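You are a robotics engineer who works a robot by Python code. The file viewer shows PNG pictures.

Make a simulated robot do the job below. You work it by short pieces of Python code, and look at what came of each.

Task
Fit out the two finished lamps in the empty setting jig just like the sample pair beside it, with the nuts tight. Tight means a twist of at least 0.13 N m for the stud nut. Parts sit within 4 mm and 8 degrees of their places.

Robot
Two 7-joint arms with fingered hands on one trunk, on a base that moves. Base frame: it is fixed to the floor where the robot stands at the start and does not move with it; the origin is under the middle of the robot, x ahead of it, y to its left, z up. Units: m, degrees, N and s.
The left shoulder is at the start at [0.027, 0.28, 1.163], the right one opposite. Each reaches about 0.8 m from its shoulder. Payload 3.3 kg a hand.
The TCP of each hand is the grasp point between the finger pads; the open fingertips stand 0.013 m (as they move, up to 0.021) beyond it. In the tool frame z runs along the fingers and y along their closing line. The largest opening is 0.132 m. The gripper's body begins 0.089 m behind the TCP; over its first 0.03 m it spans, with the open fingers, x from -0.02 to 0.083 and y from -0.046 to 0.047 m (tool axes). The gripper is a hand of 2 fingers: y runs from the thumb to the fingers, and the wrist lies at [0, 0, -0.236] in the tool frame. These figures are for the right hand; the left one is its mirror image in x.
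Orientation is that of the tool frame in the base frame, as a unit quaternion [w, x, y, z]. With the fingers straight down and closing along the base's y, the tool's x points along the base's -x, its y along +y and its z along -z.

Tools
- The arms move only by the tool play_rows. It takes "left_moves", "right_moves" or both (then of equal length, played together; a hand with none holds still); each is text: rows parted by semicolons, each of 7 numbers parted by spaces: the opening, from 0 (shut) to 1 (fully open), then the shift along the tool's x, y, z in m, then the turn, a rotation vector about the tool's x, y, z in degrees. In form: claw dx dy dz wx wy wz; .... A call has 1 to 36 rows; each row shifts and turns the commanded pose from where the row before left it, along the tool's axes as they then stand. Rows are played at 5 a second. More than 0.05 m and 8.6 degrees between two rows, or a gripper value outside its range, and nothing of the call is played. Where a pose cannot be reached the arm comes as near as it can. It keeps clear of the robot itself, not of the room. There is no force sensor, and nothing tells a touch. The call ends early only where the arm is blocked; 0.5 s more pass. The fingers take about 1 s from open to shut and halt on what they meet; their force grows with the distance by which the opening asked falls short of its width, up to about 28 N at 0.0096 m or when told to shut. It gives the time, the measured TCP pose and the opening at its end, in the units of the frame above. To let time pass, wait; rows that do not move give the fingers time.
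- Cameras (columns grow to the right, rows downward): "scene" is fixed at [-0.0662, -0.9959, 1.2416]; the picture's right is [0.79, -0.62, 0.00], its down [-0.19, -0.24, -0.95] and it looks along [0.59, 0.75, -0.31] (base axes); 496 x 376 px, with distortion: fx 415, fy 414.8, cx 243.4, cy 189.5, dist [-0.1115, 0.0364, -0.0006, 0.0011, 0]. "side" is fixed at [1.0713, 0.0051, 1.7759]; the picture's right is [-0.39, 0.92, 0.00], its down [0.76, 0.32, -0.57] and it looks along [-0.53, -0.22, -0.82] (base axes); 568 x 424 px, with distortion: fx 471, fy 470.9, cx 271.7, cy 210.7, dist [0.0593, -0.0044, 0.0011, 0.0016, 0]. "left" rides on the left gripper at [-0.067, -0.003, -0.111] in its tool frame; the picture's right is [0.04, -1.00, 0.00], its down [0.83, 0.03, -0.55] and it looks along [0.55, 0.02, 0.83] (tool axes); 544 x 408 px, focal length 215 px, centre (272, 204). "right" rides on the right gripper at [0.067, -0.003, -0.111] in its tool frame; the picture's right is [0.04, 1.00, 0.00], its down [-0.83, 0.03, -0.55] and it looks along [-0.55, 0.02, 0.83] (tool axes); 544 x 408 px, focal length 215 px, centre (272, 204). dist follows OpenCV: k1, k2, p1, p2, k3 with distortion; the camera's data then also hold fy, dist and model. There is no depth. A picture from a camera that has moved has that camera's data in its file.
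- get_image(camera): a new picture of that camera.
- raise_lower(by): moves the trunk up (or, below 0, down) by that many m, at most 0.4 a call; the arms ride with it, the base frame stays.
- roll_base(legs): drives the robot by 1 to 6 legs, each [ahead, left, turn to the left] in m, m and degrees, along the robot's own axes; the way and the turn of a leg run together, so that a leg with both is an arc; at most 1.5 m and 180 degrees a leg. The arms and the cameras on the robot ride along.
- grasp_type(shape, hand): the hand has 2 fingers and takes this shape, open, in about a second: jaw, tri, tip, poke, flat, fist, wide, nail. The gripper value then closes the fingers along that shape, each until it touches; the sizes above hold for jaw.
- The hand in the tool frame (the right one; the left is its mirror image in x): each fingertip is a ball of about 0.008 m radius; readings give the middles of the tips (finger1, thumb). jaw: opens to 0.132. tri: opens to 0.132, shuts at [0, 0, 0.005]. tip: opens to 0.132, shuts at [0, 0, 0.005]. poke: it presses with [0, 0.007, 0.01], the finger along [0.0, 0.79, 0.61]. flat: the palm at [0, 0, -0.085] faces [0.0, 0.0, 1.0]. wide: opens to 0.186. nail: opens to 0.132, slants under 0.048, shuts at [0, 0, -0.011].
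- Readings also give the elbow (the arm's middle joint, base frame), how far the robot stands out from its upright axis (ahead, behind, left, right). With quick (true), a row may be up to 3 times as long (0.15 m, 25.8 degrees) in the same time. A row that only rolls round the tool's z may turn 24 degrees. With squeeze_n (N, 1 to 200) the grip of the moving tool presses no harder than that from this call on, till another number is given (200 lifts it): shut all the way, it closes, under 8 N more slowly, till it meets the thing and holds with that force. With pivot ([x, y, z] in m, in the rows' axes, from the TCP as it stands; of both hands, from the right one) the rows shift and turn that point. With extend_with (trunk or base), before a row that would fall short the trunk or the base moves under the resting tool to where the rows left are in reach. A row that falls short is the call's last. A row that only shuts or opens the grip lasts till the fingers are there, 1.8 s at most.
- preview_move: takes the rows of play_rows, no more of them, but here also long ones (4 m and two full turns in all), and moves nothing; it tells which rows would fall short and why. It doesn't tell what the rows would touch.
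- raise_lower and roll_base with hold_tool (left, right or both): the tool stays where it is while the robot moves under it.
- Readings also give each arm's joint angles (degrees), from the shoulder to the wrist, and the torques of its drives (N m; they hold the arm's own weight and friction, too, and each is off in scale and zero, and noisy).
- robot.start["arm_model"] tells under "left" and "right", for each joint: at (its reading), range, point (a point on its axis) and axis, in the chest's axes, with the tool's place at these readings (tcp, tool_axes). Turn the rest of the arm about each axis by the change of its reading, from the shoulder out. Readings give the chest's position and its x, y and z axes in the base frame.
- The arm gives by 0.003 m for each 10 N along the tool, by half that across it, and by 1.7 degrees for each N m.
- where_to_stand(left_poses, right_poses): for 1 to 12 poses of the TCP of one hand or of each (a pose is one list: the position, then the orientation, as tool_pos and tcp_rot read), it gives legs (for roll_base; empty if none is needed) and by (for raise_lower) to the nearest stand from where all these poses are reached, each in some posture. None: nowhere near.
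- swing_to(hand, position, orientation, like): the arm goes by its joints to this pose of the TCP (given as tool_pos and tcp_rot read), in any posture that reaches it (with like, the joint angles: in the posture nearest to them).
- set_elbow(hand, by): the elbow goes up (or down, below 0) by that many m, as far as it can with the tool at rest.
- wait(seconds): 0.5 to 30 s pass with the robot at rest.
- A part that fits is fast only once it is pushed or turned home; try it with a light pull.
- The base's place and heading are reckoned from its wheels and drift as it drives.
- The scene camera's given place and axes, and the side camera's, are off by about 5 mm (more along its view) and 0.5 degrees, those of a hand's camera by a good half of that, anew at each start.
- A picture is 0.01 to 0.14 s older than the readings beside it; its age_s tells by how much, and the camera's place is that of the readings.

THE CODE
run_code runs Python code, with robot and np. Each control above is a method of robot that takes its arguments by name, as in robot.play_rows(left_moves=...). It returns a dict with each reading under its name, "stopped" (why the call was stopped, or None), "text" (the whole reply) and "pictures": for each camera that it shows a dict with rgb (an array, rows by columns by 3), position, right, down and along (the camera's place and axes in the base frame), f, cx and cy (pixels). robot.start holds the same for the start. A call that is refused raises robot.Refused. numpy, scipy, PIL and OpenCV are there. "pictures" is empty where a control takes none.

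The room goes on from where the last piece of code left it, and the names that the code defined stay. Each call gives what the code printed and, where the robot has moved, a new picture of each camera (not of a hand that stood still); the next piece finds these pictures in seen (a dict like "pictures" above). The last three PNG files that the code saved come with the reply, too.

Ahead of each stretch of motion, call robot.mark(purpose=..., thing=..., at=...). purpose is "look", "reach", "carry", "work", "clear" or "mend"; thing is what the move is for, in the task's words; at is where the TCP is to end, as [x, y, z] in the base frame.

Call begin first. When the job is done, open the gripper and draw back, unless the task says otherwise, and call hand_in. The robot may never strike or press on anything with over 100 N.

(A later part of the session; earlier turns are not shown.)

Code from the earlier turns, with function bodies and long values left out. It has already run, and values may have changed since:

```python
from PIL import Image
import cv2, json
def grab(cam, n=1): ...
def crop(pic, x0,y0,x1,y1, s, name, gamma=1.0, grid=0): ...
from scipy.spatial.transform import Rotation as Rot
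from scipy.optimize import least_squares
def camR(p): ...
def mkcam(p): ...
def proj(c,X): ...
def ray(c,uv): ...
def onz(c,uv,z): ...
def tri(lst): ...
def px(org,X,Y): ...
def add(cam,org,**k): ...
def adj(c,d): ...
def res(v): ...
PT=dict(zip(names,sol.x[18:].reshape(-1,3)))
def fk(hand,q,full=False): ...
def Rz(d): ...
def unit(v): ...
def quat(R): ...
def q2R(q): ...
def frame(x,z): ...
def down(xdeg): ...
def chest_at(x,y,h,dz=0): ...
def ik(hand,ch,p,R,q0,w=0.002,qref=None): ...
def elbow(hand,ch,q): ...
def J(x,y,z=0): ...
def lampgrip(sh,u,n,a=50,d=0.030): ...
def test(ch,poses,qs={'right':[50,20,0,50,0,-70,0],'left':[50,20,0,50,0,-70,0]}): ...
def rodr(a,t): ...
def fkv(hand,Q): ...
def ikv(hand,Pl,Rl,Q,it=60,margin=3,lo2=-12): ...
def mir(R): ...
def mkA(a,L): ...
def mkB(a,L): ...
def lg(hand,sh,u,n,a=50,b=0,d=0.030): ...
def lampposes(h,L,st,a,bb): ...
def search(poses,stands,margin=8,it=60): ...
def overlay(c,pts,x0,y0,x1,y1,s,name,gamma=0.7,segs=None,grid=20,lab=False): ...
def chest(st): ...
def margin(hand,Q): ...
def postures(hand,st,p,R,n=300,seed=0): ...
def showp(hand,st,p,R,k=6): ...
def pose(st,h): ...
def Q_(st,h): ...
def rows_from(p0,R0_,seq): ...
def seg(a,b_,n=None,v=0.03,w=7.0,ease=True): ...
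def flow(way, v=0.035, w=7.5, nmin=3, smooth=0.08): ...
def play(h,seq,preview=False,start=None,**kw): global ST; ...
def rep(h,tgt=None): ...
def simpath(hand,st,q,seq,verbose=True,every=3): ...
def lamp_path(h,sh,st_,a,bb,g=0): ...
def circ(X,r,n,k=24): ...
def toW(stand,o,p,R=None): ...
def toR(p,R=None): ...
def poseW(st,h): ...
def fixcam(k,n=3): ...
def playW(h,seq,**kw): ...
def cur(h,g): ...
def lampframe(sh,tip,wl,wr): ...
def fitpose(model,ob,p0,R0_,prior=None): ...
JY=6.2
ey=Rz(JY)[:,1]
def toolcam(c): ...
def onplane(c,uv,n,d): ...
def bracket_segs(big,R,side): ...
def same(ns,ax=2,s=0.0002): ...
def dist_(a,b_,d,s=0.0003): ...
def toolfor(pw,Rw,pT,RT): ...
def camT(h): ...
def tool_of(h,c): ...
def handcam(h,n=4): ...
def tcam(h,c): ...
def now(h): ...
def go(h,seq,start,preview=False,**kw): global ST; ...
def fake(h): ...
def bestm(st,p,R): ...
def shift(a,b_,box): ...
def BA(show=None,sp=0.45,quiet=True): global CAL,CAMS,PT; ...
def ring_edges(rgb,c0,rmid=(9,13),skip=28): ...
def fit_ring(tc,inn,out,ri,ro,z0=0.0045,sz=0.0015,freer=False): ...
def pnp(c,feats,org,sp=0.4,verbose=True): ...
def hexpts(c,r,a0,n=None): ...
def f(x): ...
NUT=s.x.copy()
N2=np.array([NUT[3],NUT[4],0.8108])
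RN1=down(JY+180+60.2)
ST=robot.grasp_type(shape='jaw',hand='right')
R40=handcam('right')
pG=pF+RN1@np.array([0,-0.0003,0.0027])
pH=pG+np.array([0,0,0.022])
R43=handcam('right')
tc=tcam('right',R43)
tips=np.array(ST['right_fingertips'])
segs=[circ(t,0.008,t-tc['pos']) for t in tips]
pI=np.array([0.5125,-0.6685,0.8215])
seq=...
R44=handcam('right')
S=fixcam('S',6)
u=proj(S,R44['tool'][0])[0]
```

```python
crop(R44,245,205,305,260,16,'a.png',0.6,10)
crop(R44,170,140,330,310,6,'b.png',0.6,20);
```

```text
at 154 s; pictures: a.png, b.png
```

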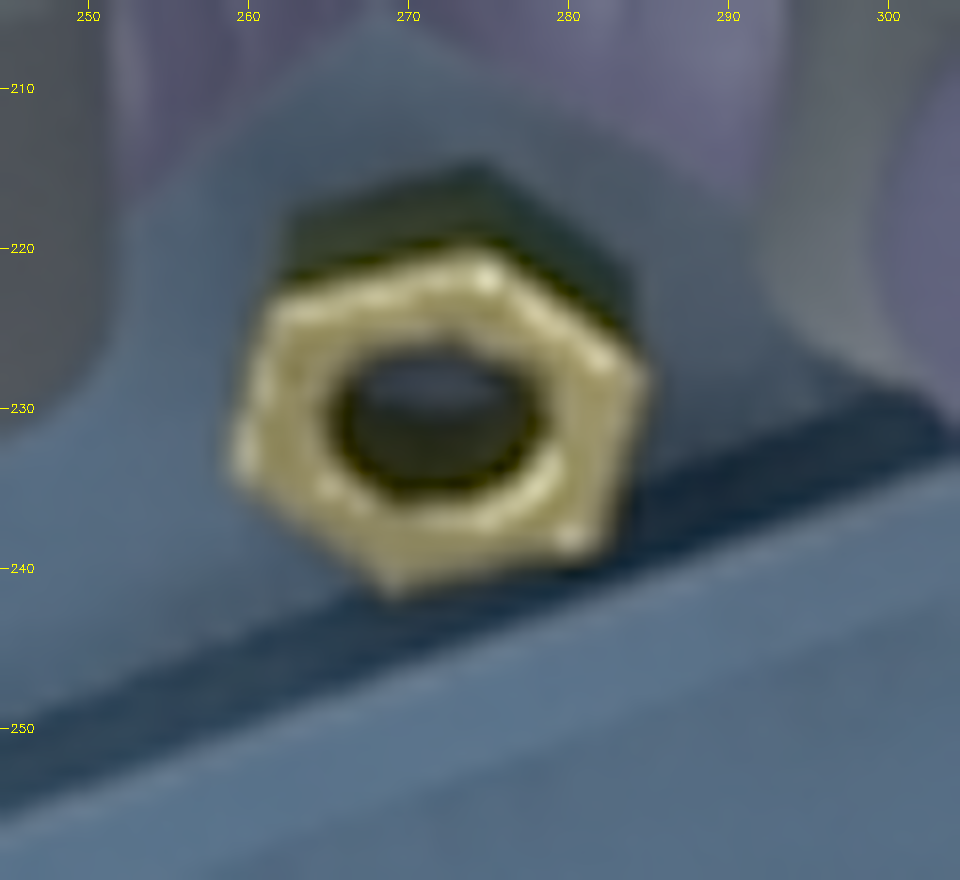

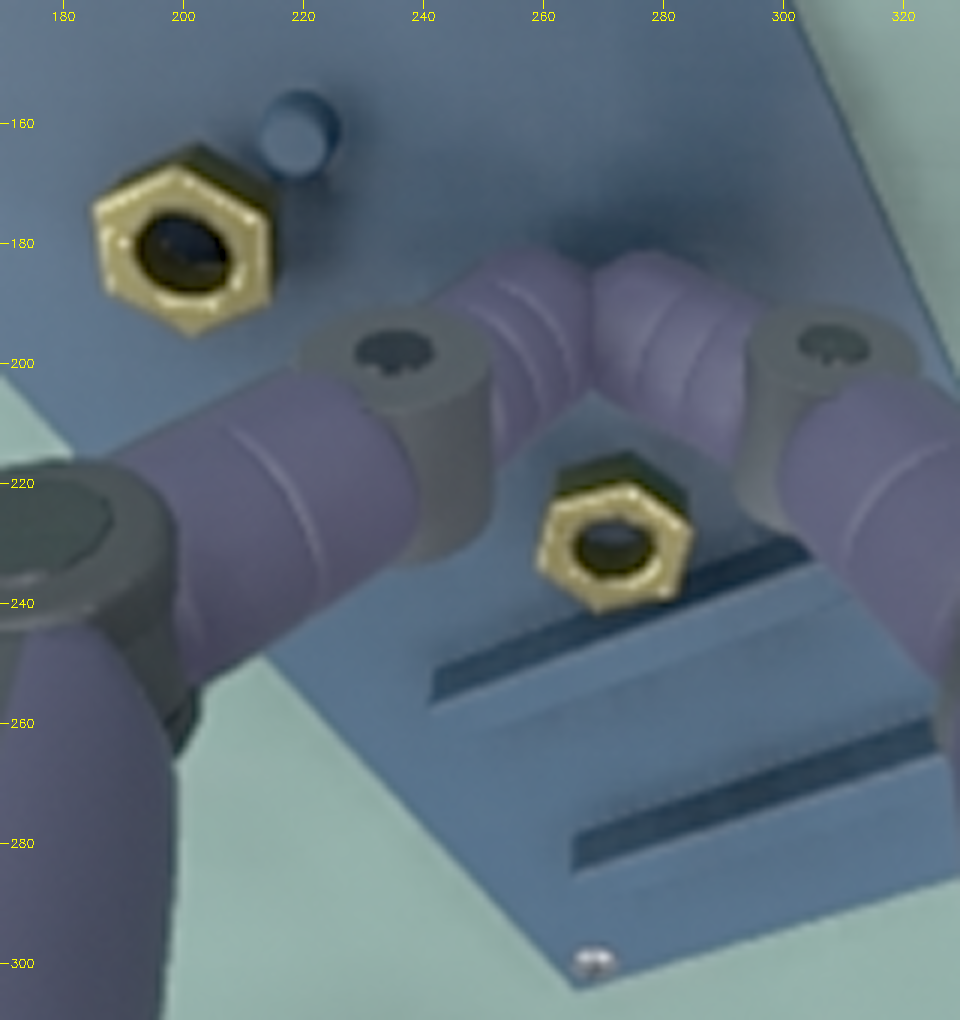

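```python
def hexfit(c,o,top,z=0.8108,r0=None):
    P=np.array([onz(c,px(o,*u),z) for u in top]); cc=P.mean(0); d=P-cc
    ang=np.degrees(np.angle(np.sum((d[:,0]+1j*d[:,1])**6)))/6
    return cc,np.linalg.norm(d,axis=1).mean(),ang%60
o=(245,205,16)
N1,r1,a1=hexfit(R44,o,[(485,247),(652,372),(600,555),(392,603),(225,478),(268,296)]); print(N1,r1,a1)
o=(170,140,6)
print(hexfit(R44,o,[(178,163),(272,215),(275,298),(192,340),(102,292),(90,205)]))
rb0=onz(R44,px(o,433,668),0.8035); rb1=onz(R44,px(o,780,538),0.8035); print('rib base',rb0,rb1)
for z in (0.807,0.808,0.809,0.81): print(z,onz(R44,px(o,428,708),z))
print('peg2',onz(R44,px(o,294,143),0.809))
def planview(c,x0,y0,x1,y1,z,s=6000,gamma=0.6):
    W=int((y1-y0)*s); H=int((x1-x0)*s)
    yy,xx=np.meshgrid(y1-np.arange(W)/s,x1-np.arange(H)/s)
    uv=proj(c,np.c_[xx.ravel(),yy.ravel(),np.full(xx.size,z)])-0.5
    a=cv2.remap(np.asarray(c['rgb'],np.float32),uv[:,0].reshape(H,W).astype(np.float32),uv[:,1].reshape(H,W).astype(np.float32),cv2.INTER_CUBIC)
    a=np.ascontiguousarray((255*(np.clip(a,0,255)/255)**gamma).astype(np.uint8))
    return a,(lambda P:(int((y1-P[1])*s),int((x1-P[0])*s)))
a,fp=planview(R40,0.47,-0.73,0.59,-0.57,0.806)
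H=hexpts(N1,0.0099,a1); cv2.polylines(a,[np.array([fp(q) for q in H])],False,(255,0,0),2)
for k,col in zip(range(3),((255,0,255),(0,255,255),(255,255,0))):
    an=np.radians(a1+30+60*k); d=np.array([np.cos(an),np.sin(an),0]); print(a1+30+60*k,col)
    for sg in (1,-1):
        cv2.circle(a,fp(N1+sg*0.0215*d),48,col,1); cv2.line(a,fp(N1+sg*0.01*d),fp(N1+sg*0.04*d),col,1)
Image.fromarray(a).save('a.png')
```

```text
[ 0.5224 -0.6361  0.8108] 0.010642419557271207 55.899458082061415
(array([ 0.5495, -0.6901,  0.8108]), np.float64(0.01045291078893078), np.float64(4.2083237942412905))
rib base [ 0.5556 -0.6194  0.8035] [ 0.504  -0.6246  0.8035]
0.807 [ 0.5577 -0.6158  0.807 ]
0.808 [ 0.5571 -0.6167  0.808 ]
0.809 [ 0.5565 -0.6177  0.809 ]
0.81 [ 0.5559 -0.6186  0.81  ]
peg2 [ 0.5336 -0.6964  0.809 ]
85.89945808206141 (255, 0, 255)
145.89945808206141 (0, 255, 255)
205.89945808206141 (255, 255, 0)
at 154 s; pictures: a.png
```

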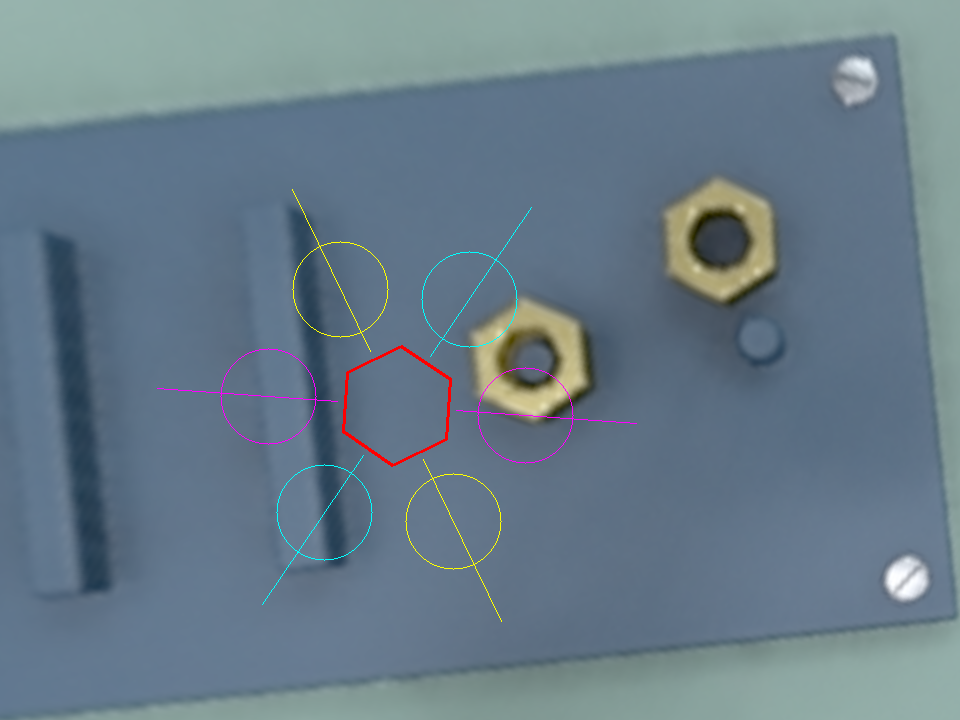

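```python
RN1b=down(287.0)
off=-0.0005*ey
pJ=np.array([N1[0],N1[1],0.848])+off+np.array([0.001,0.0005,0])
robot.mark(purpose='mend',thing='stud nut',at=toR(pJ).tolist())
way=[(pI,RN1,0.0),(pI+np.array([0.001,0.003,0.012]),down(253),0.15),(pJ,RN1b,0.6)]
seq=flow(way,v=0.02,w=7.5); print(len(seq))
go('right',seq,(pI,RN1))
ST=robot.grasp_type(shape='nail',hand='right'); print(ST['right_width'],ST['right_fingertips'],ST['stopped'])
R45=handcam('right'); print(R45['tool'][0])
segs=[hexpts(N1,0.0102,a1),hexpts(N2,NUT[6],NUT[5])]
overlay(R45,{},225,140,315,215,11,'a.png',0.7,segs=segs,grid=10);
```

```text
8
t 156.1 stopped None pos [ 0.5198 -0.6368  0.8476] w 0.0785 q [  55.   58. -123.   75.  -25.   -4.  -72.] tq [7.83, 5.34, 1.69, -0.15, 0.04, 0.06, 0.08] err mm [-3.6 -0.7 -0.4] deg [ 0.11  0.24 -0.32]
0.1311 [[0.0006, 0.0732, 0.0057], [-0.0001, -0.074, 0.0046]] None
[ 0.5201 -0.6367  0.8476]
at 157 s; pictures: scene, right, side, a.png
```

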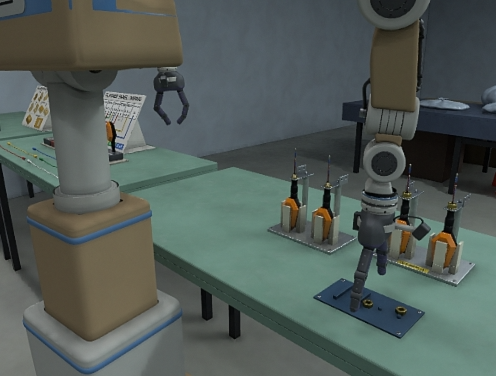

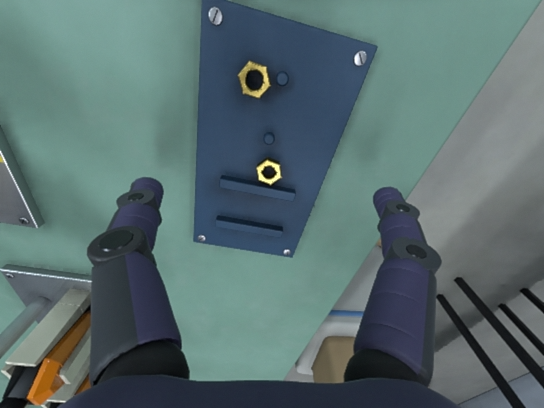

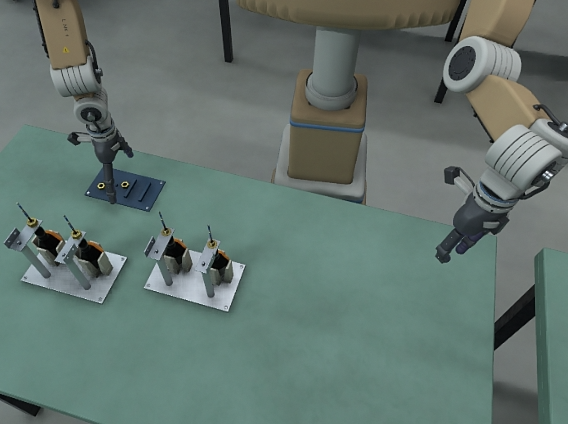

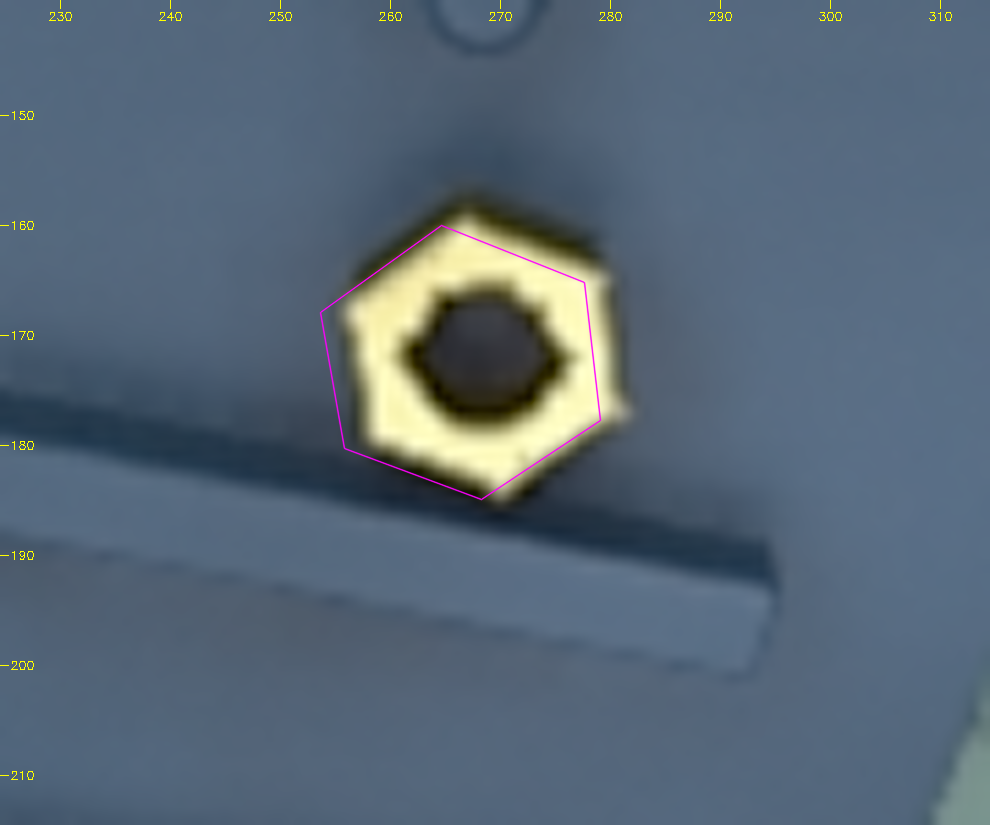

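```python
p,R=R45['tool']
X=onz(R45,(269.0,172.5),0.8108); d=R.T@(X-p); print(X,(d*1000).round(1))
pK=pJ+RN1b@np.array([d[0]+0.0004,d[1]+0.0008,0]); pK[2]=0.8075
robot.mark(purpose='mend',thing='stud nut',at=toR(pK).tolist())
zs=[0.847,0.845,0.842,0.838,0.832,0.824,0.816,0.810,0.8075]; gs=[0.8,0.6,0.42,0.28,0.21,0.2,0.2,0.2,0.2]
seq=[(np.r_[(pJ+(pK-pJ)*min(1,(i+1)/4))[:2],z],RN1b,g) for i,(z,g) in enumerate(zip(zs,gs))]
go('right',seq,(pJ,RN1b))
print(ST['right_fingertips'])
R46=handcam('right')
segs=[hexpts(N1,0.0102,a1)]
overlay(R46,{},215,165,325,245,9,'a.png',0.7,segs=segs,grid=10);
```

```text
[ 0.5212 -0.6373  0.8108] [ 1.  -1.  36.8]
t 159.3 stopped None pos [ 0.5218 -0.6373  0.8074] w 0.0289 q [  48.   50. -122.   61.  -20.    2.  -71.] tq [7.78, 6.91, 1.28, -0.69, 0.06, -0.03, 0.0] err mm [-2.2  0.2 -0.1] deg [ 0.16  0.09 -0.36]
[[-0.0001, 0.0211, -0.0107], [-0.0007, -0.0225, -0.0125]]
at 159 s; pictures: scene, right, side, a.png
```

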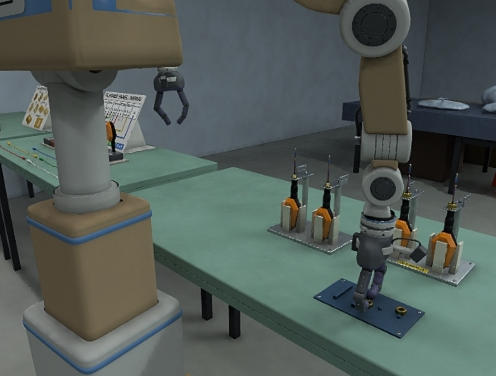

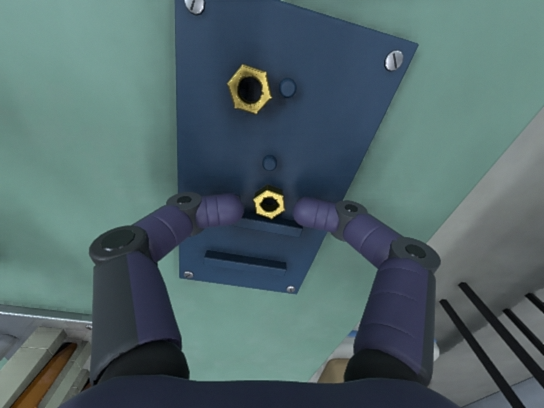

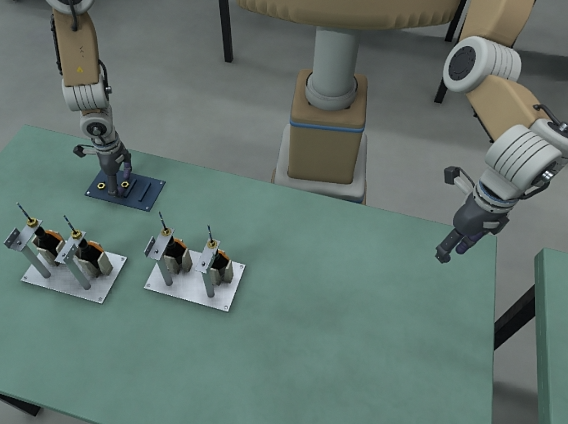

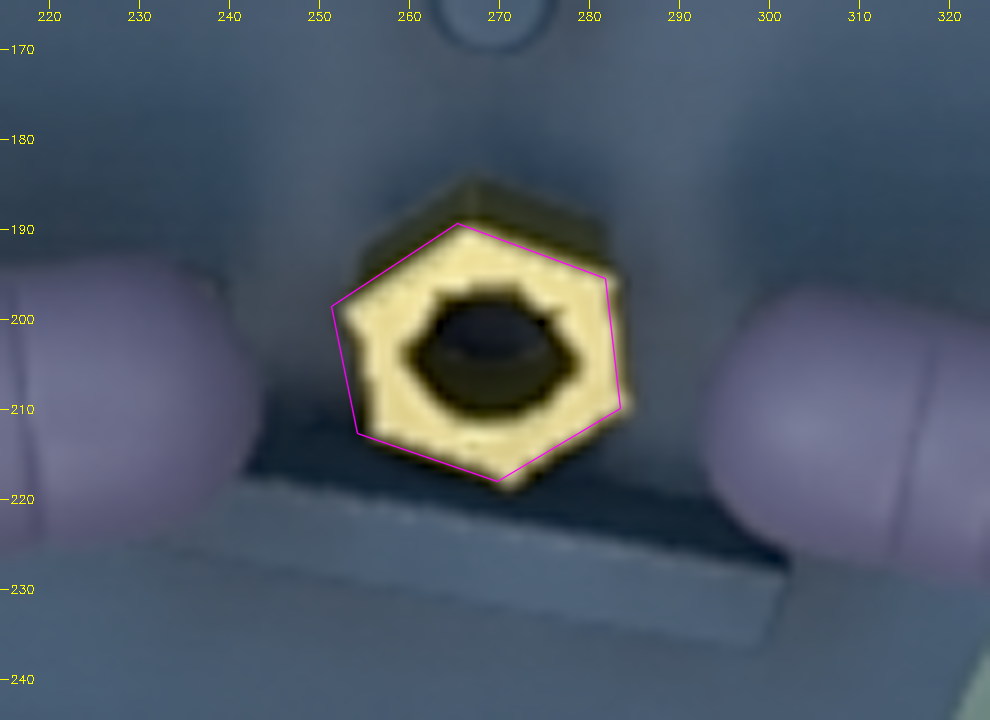

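```python
p,R=R46['tool']
X=onz(R46,(269.4,204.5),0.8108); d=R.T@(X-p); print(X,(d*1000).round(1))
o=(215,165,9)
for u in ((240,478),(500,520),(788,567)):
    print([(R.T@(onz(R46,px(o,*u),z)-p)*1000).round(1) for z in (0.8085,0.8095)])
print((R.T@(onz(R46,px(o,650,495),0.8035)-p)*1000).round(1))
tc=tcam('right',R46)
# ball centres from their outlines
for u in ((228.5,209.5),(308,212)):
    r_=ray(tc,u); t=(-0.0113-tc['pos'][2])/r_[2]; print((tc['pos']+t*r_)*1000)
```

```text
[ 0.5217 -0.6366  0.8108] [-0.7 -0.1 -3.4]
[array([-13.2, -17.1,  -1.1]), array([-12.5, -17. ,  -2.1])]
[array([-16.2,   1.1,  -1. ]), array([-15.4,   1.1,  -2. ])]
[array([-19.6,  22. ,  -1. ]), array([-18.8,  21.8,  -2. ])]
[-17.3  12.1   4. ]
[  0.2377 -22.6776 -11.3   ]
[  0.4769  21.3776 -11.3   ]
at 159 s; pictures: none, as the robot has not moved
```

```python
pL=pK+RN1b@np.array([-0.0004,0.0002,0]); pL[2]=0.7990
robot.mark(purpose='mend',thing='stud nut',at=toR(pL).tolist())
go('right',[(pL+np.array([0,0,0.0045]),RN1b,0.19),(pL+np.array([0,0,0.0012]),RN1b,0.18),(pL,RN1b,0.18),(pL,RN1b,0.18),(pL,RN1b,0.0)],(pK,RN1b),squeeze_n=5)
print(ST['right_fingertips'])
R47=handcam('right')
crop(R47,225,175,315,245,11,'a.png',0.7,10);
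```

```text
t 160.9 stopped None pos [ 0.5227 -0.638   0.8002] w 0.0163 q [  46.   49. -122.   58.  -19.    3.  -71.] tq [5.89, 5.08, 0.67, -0.64, -0.14, 0.02, 0.03] err mm [-0.9 -0.9  1.2] deg [ 0.16  0.07 -0.48]
[[-0.0002, 0.0156, -0.0118], [-0.0003, -0.0153, -0.0116]]
at 161 s; pictures: scene, right, side, a.png
```

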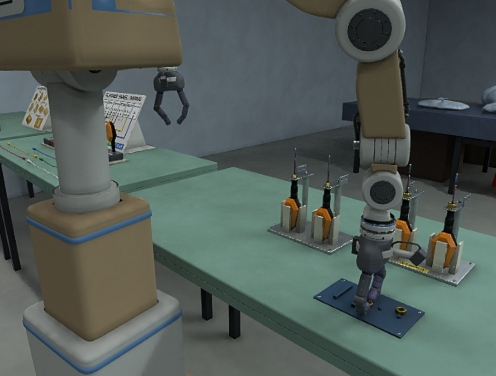

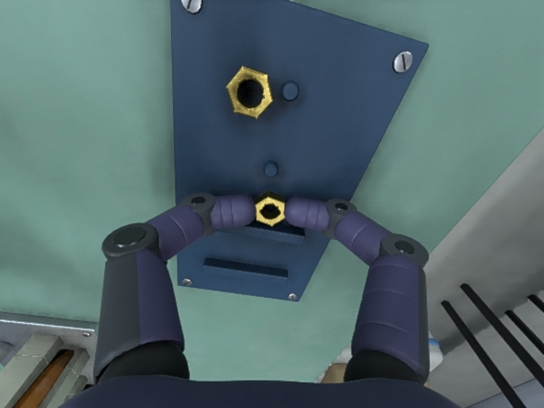

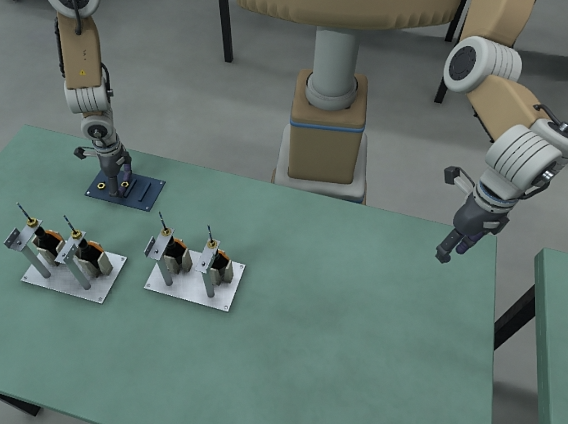

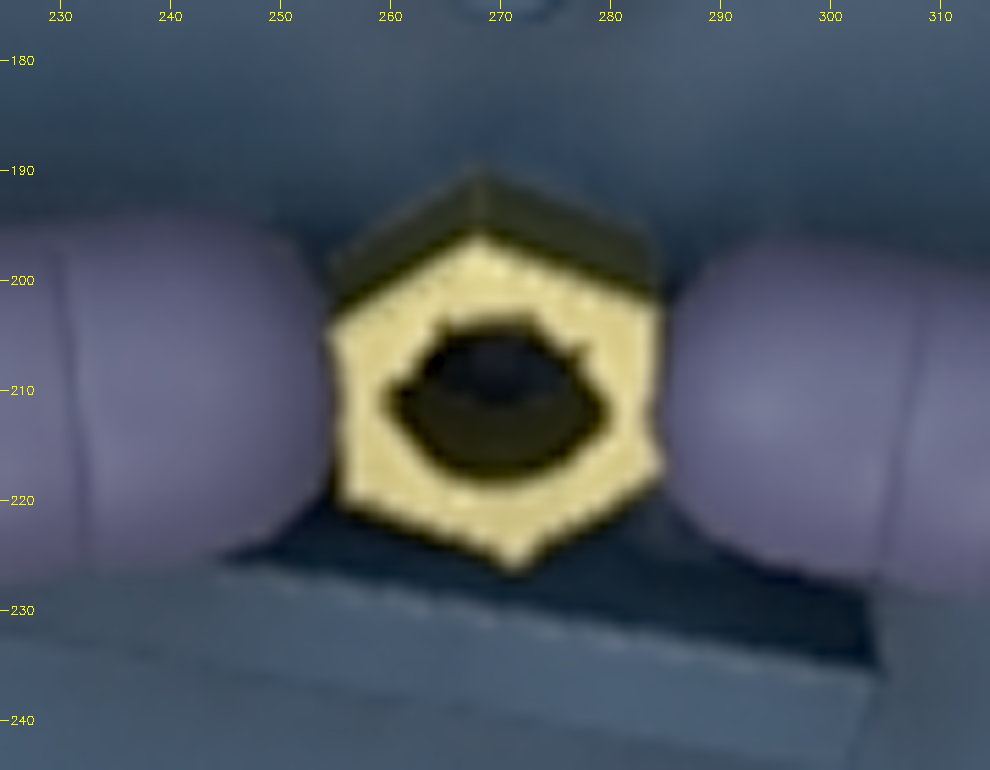

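```python
pM=pL+np.array([0,0,0.014])
robot.mark(purpose='carry',thing='stud nut',at=toR(pM).tolist())
go('right',[(pL+np.array([0,0,z]),RN1b,0) for z in (0.002,0.005,0.009,0.014)],(pL,RN1b))
print(ST['right_fingertips'])
R48=handcam('right')
crop(R48,225,175,315,245,11,'a.png',0.7,10)
S=fixcam('S',6); u=proj(S,R48['tool'][0])[0]
crop(S,int(u[0])-30,int(u[1])-30,int(u[0])+30,int(u[1])+20,15,'b.png',0.6,10);
```

```text
t 162.3 stopped None pos [ 0.522  -0.6375  0.8127] w 0.0143 q [  49.   51. -122.   63.  -21.    0.  -71.] tq [7.49, 6.6, 1.13, -1.05, 0.13, 0.09, -0.03] err mm [-1.7 -0.4 -0.3] deg [ 0.18  0.15 -0.42]
[[-0.0001, 0.014, -0.0105], [-0.0007, -0.0161, -0.0123]]
at 162 s; pictures: scene, right, side, a.png, b.png
```

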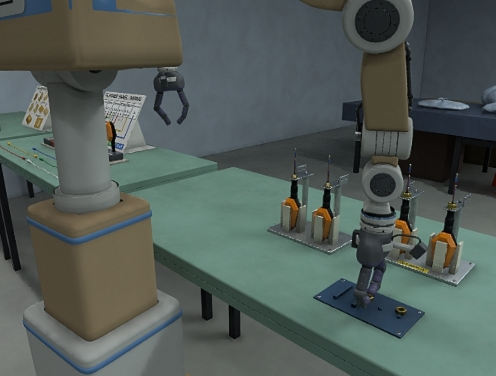

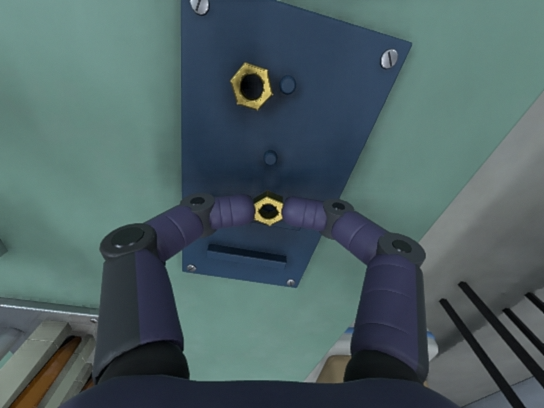

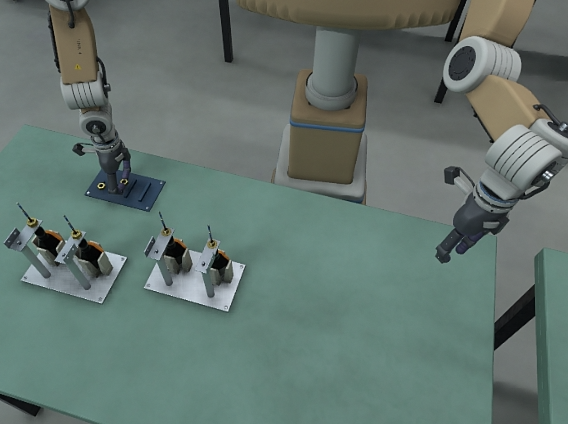

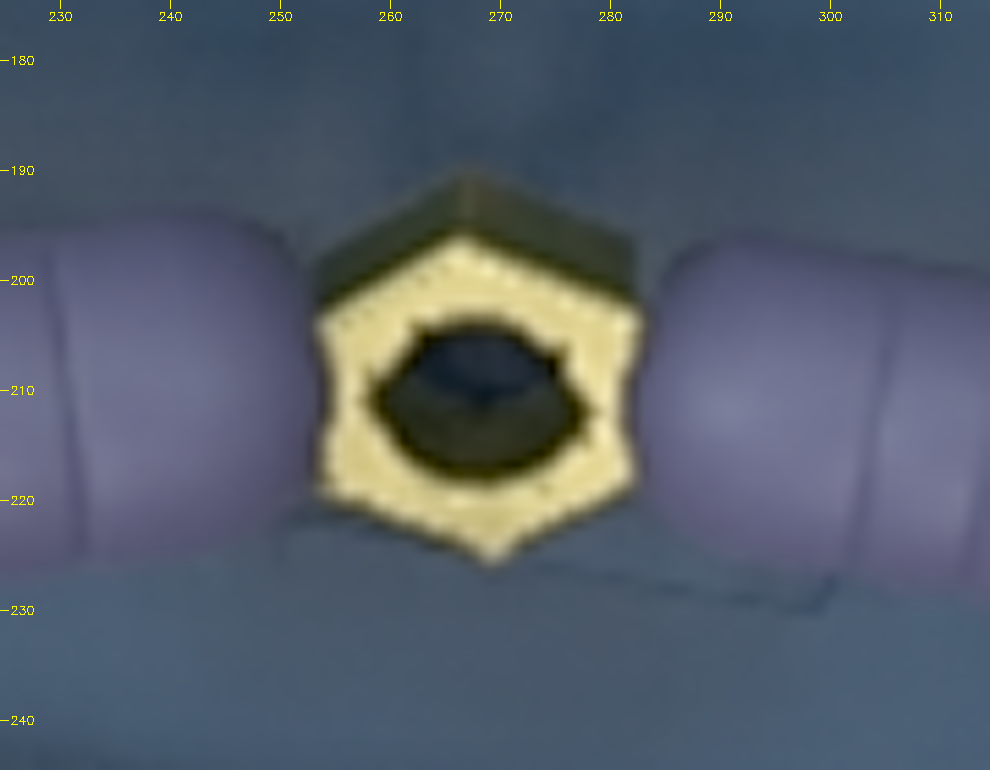

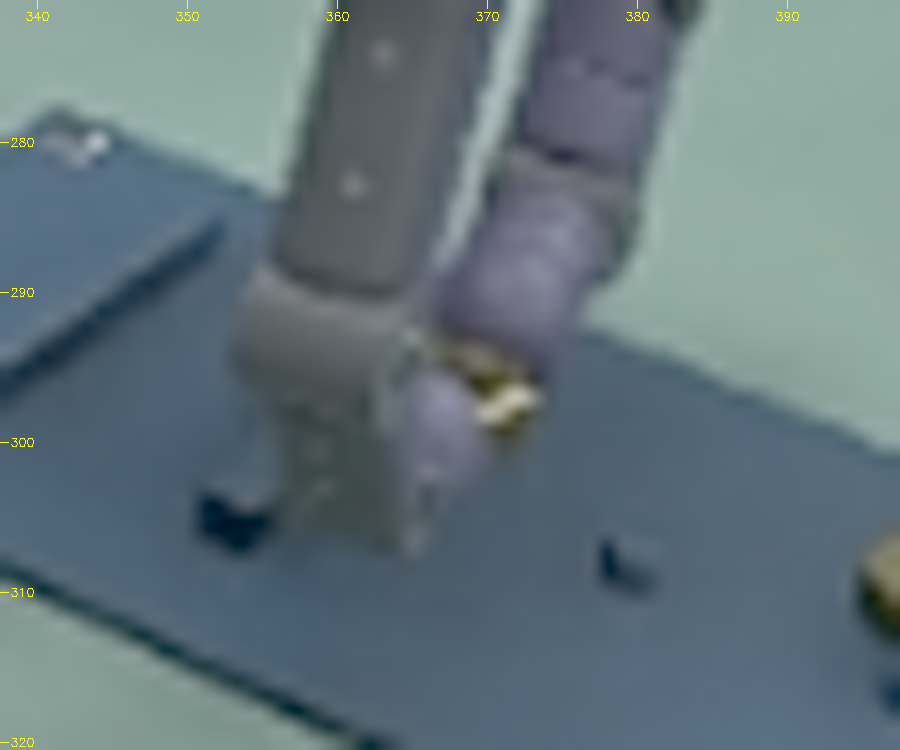

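```python
def nutfit(tc,o,top,bot={},z0=-0.0105,sz=0.001,r=0.0103,h=0.0073,show=None):
    # corner k at angle a0+60k in the tool xy plane; k=0 is the corner toward the camera, k=1 next toward +y
    def pts_(x):
        Rm=Rot.from_rotvec([x[3],x[4],0]).as_matrix(); T=hexpts([0,0,0],x[6],np.degrees(x[5]))
        return T@Rm.T+x[:3],(T+[0,0,h])@Rm.T+x[:3]
    def f(x):
        T,B=pts_(x); rr=[]
        for k,u in top.items(): rr+=list(proj(tc,T[k])[0]-px(o,*u))
        for k,u in bot.items(): rr+=list(proj(tc,B[k])[0]-px(o,*u))
        return np.r_[np.array(rr)/0.35,(x[2]-z0)/sz,x[3]/0.1,x[4]/0.2,(x[6]-r)/0.0002]
    s=least_squares(f,[0,0,z0,0,0,0,r],x_scale=[.001]*3+[.05]*3+[.001],loss='soft_l1')
    print('nut top',(s.x[:3]*1000).round(2),'tilt',np.degrees(s.x[3:5]).round(1),'yaw',np.degrees(s.x[5]).round(1),'r',(s.x[6]*1000).round(2),'rms',np.sqrt((s.fun**2).mean()).round(2))
    return s.x,pts_(s.x)
x,(T,B)=nutfit(tcam('right',R48),(225,175,11),{0:(462,236),1:(642,312),2:(636,482),3:(492,563),4:(316,490),5:(316,316)},{0:(470,170),1:(635,243),5:(316,258)})
nT=x[:3]+np.array([0,0,0.0073])
RL0=down(JY+180+84)
pN=PT['L3tip']+np.array([0,0,0.008])-RL0@nT
way=[(pM,RN1b,0),(np.array([0.528,-0.615,0.835]),down(286),0),(np.array([0.545,-0.54,0.86]),down(283),0)]
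seq=flow(way,v=0.024,w=7); print(len(seq),pN)
way2=[way[-1],(np.array([0.57,-0.42,0.975]),down(277),0),(np.array([0.605,-0.33,1.032]),down(272),0),(pN+np.array([-0.025,-0.006,0.005]),RL0,0),(pN,RL0,0)]
seq2=flow(way2,v=0.028,w=7); print(len(seq2))
go('right',seq+seq2,(pM,RN1b),preview=True)
```

```text
nut top [ -1.12  -0.69 -10.1 ] tilt [-1.2 -4.6] yaw -5.2 r 9.82 rms 1.3
7 [ 0.6621 -0.2988  1.0275]
15
every row is in reach
right fingertips at the last pose, as now bent (base frame): [[0.648, -0.302, 1.039], [0.678, -0.302, 1.04]]
at 162 s; pictures: scene, side
```

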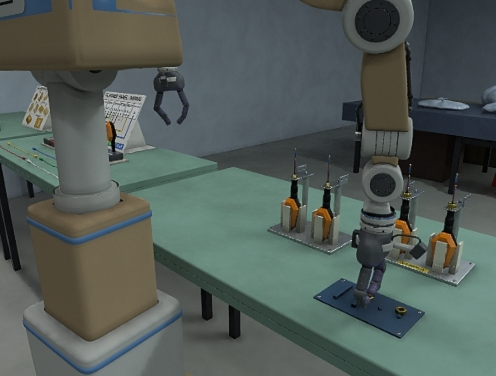

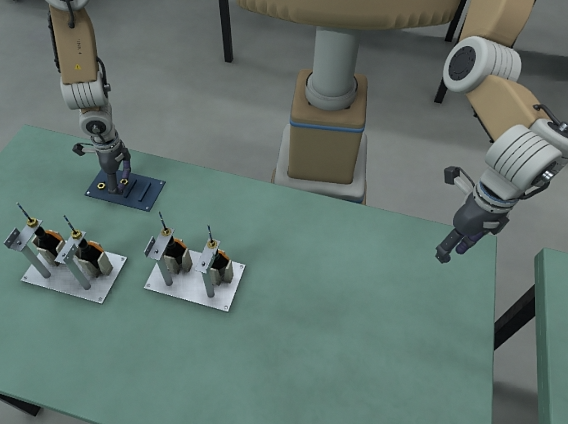

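```python
robot.mark(purpose='carry',thing='stud nut',at=toR(pN).tolist())
go('right',seq,(pM,RN1b))
print(ST['right_fingertips'])
R49=handcam('right')
crop(R49,225,175,315,245,11,'a.png',0.7,10);
```

```text
t 164.2 stopped None pos [ 0.5428 -0.5406  0.8605] w 0.0143 q [  58.   49. -117.   80.  -36.  -12.  -58.] tq [9.08, 3.22, 2.79, 0.28, -0.02, 0.1, 0.04] err mm [-2.2 -0.6  0.5] deg [ 0.11 -0.13 -0.12]
[[-0.0001, 0.014, -0.0105], [-0.0007, -0.0161, -0.0123]]
at 164 s; pictures: scene, right, side, a.png
```

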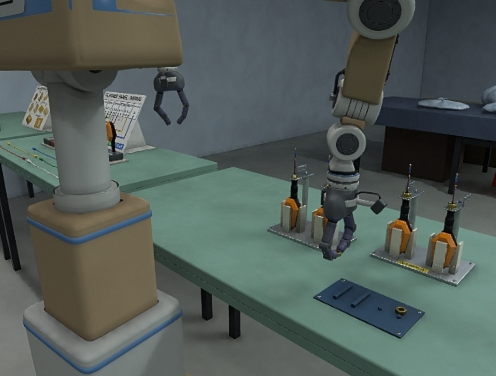

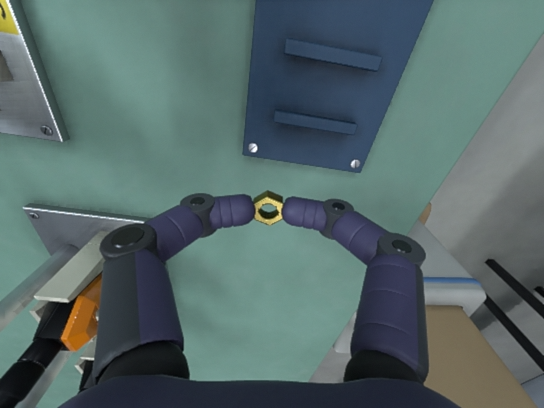

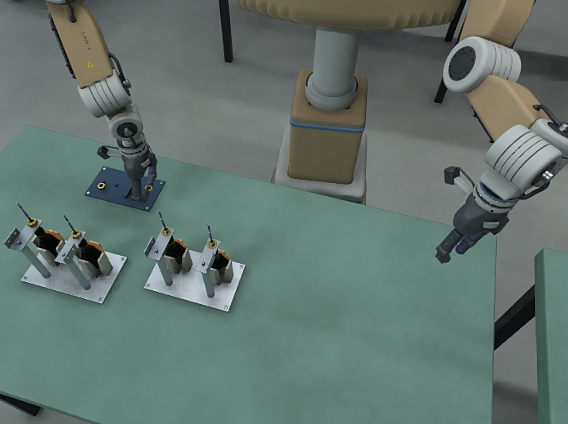

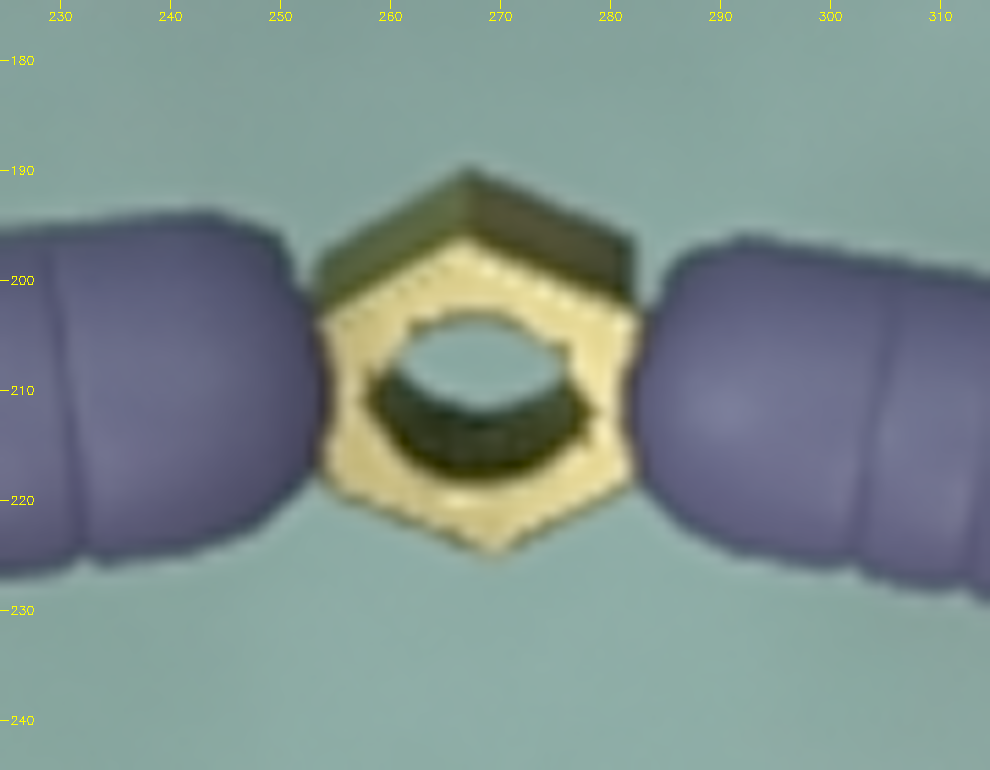

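```python
x,(T,B)=nutfit(tcam('right',R49),(225,175,11),{0:(463,236),1:(642,312),2:(637,480),3:(492,560),4:(320,487),5:(317,316)},{0:(470,166),1:(635,240),5:(315,260)},r=0.0098)
nT=x[:3]+np.array([0,0,0.0073])
pN=PT['L3tip']+np.array([0.0012,0,0.008])-RL0@nT
way2=[way[-1],(np.array([0.57,-0.42,0.975]),down(277),0),(np.array([0.605,-0.33,1.032]),down(272),0),(pN+np.array([-0.025,-0.006,0.005]),RL0,0),(pN,RL0,0)]
seq2=flow(way2,v=0.028,w=7)
go('right',seq2,way[-1][:2])
R50=handcam('right')
overlay(R50,{k:PT[k] for k in ['L3tip','L3end']},225,135,315,235,10,'a.png',0.7,grid=10,lab=True)
S=fixcam('S',6); u=proj(S,PT['L3tip'])[0]
p,R=R50['tool']
overlay(S,{'t':PT['L3tip'],'w':p+R@nT},int(u[0])-25,int(u[1])-25,int(u[0])+25,int(u[1])+35,14,'b.png',0.7);
```

```text
nut top [ -0.81  -0.63 -10.41] tilt [-0.7 -4. ] yaw -5.3 r 9.73 rms 1.14
t 168.3 stopped None pos [ 0.6618 -0.2987  1.0284] w 0.0139 q [  82.   13. -106.   59.  -71.    1.  -28.] tq [15.39, 0.24, 3.87, -0.25, 0.02, 0.09, 0.01] err mm [-1.6 -0.2  1.2] deg [-0.03 -0.1   0.04]
at 168 s; pictures: scene, right, side, a.png, b.png
```

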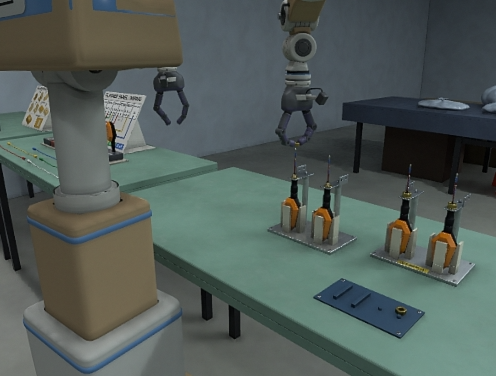

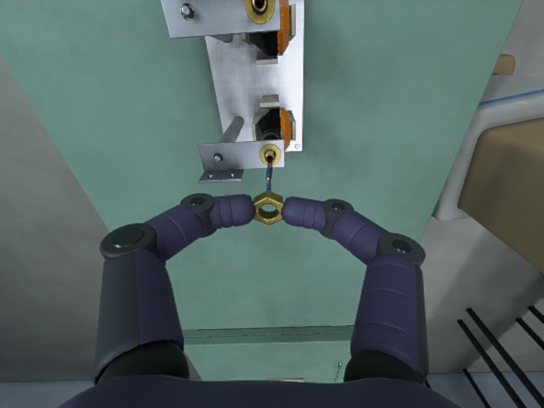

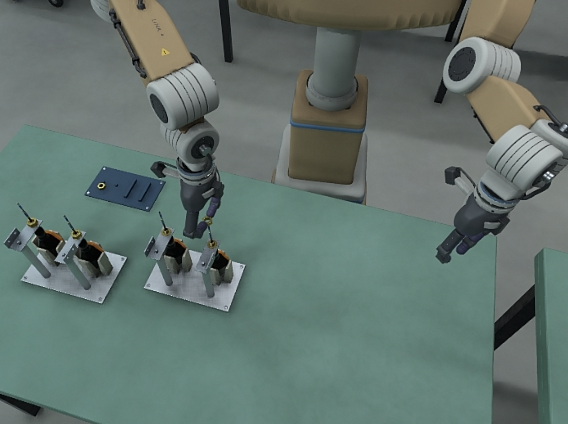

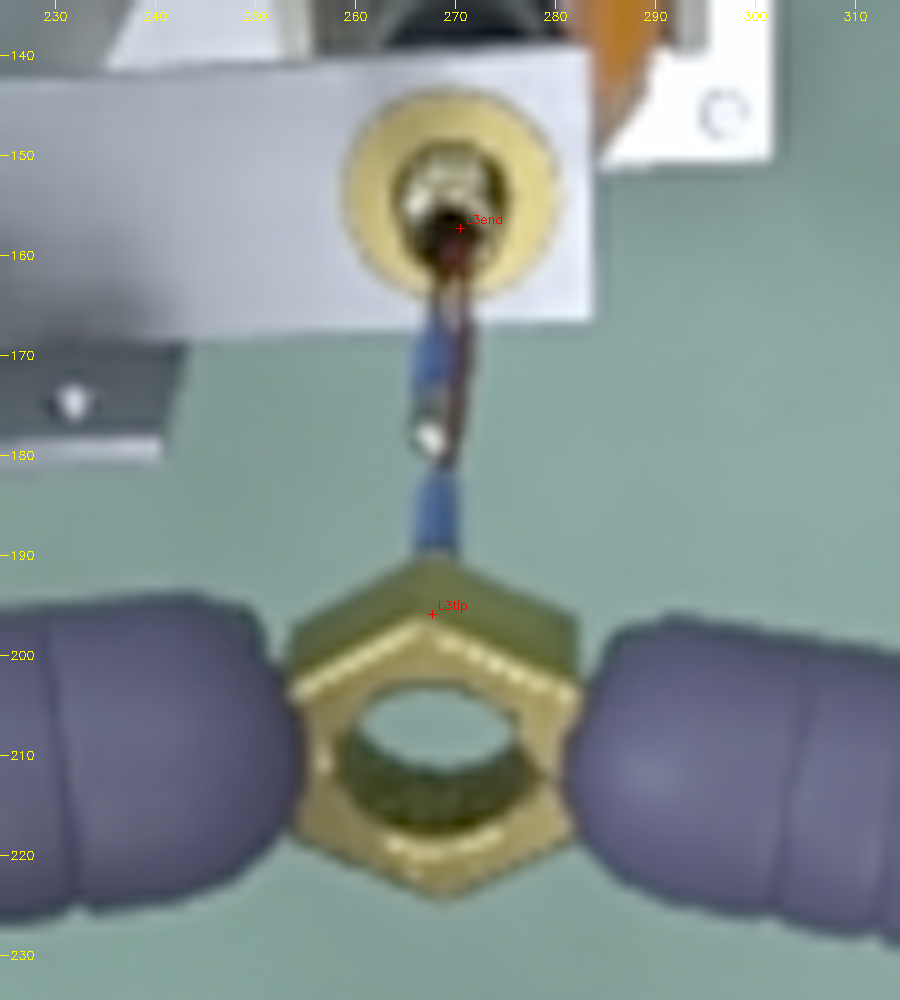

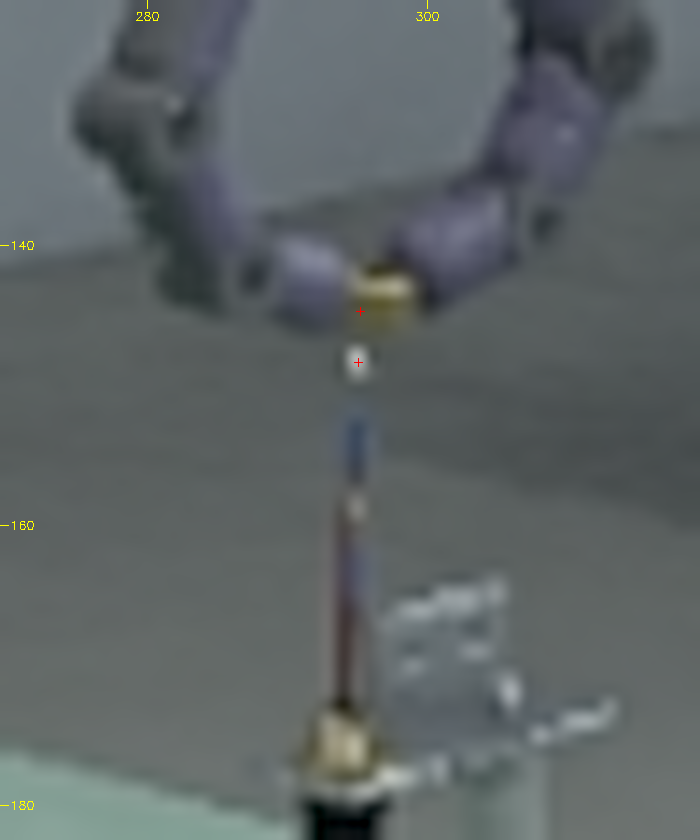

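```python
p,R=R50['tool']
X=onz(R50,(269.9,158.3),0.958); d=R.T@(X-p); print(X,(d*1000).round(1))
W=onz(R50,(269.9,154.3),0.9496); print('washer',W,(R.T@(W-p)*1000).round(1))
print('tip',(R.T@(PT['L3tip']-p)*1000).round(1), 'nT',nT*1000)
dd=d-nT
pO=pN+RL0@np.array([dd[0],dd[1],dd[2]-0.0045])
robot.mark(purpose='carry',thing='stud nut',at=toR(pO).tolist())
m=pN+RL0@np.array([dd[0]*0.5,dd[1]*0.5,0.009])
seq=[(pN+RL0@np.array([dd[0]*0.4,dd[1]*0.4,0.003]),RL0,0),(m,RL0,0)]+seg((m,RL0,0),(pO,RL0,0),n=7)
go('right',seq,(pN,RL0))
R51=handcam('right')
overlay(R51,{k:PT[k] for k in ['L3end']},235,165,305,235,13,'a.png',0.7,grid=10);
```

```text
[ 0.6625 -0.2976  0.958 ] [-1.1 -0.6 70.4]
washer [ 0.6626 -0.2982  0.9496] [-0.6 -0.7 78.8]
tip [-1.  -1.   6.1] nT [-0.8067 -0.6305 -3.1144]
t 170.6 stopped None pos [ 0.6616 -0.2976  0.9564] w 0.0139 q [  73.    7. -111.   43.  -62.    4.  -35.] tq [15.23, 0.13, 2.96, -0.37, 0.1, -0.06, 0.09] err mm [-1.7  0.7 -1.7] deg [ 0.03 -0.17  0.  ]
at 171 s; pictures: scene, right, side, a.png
```

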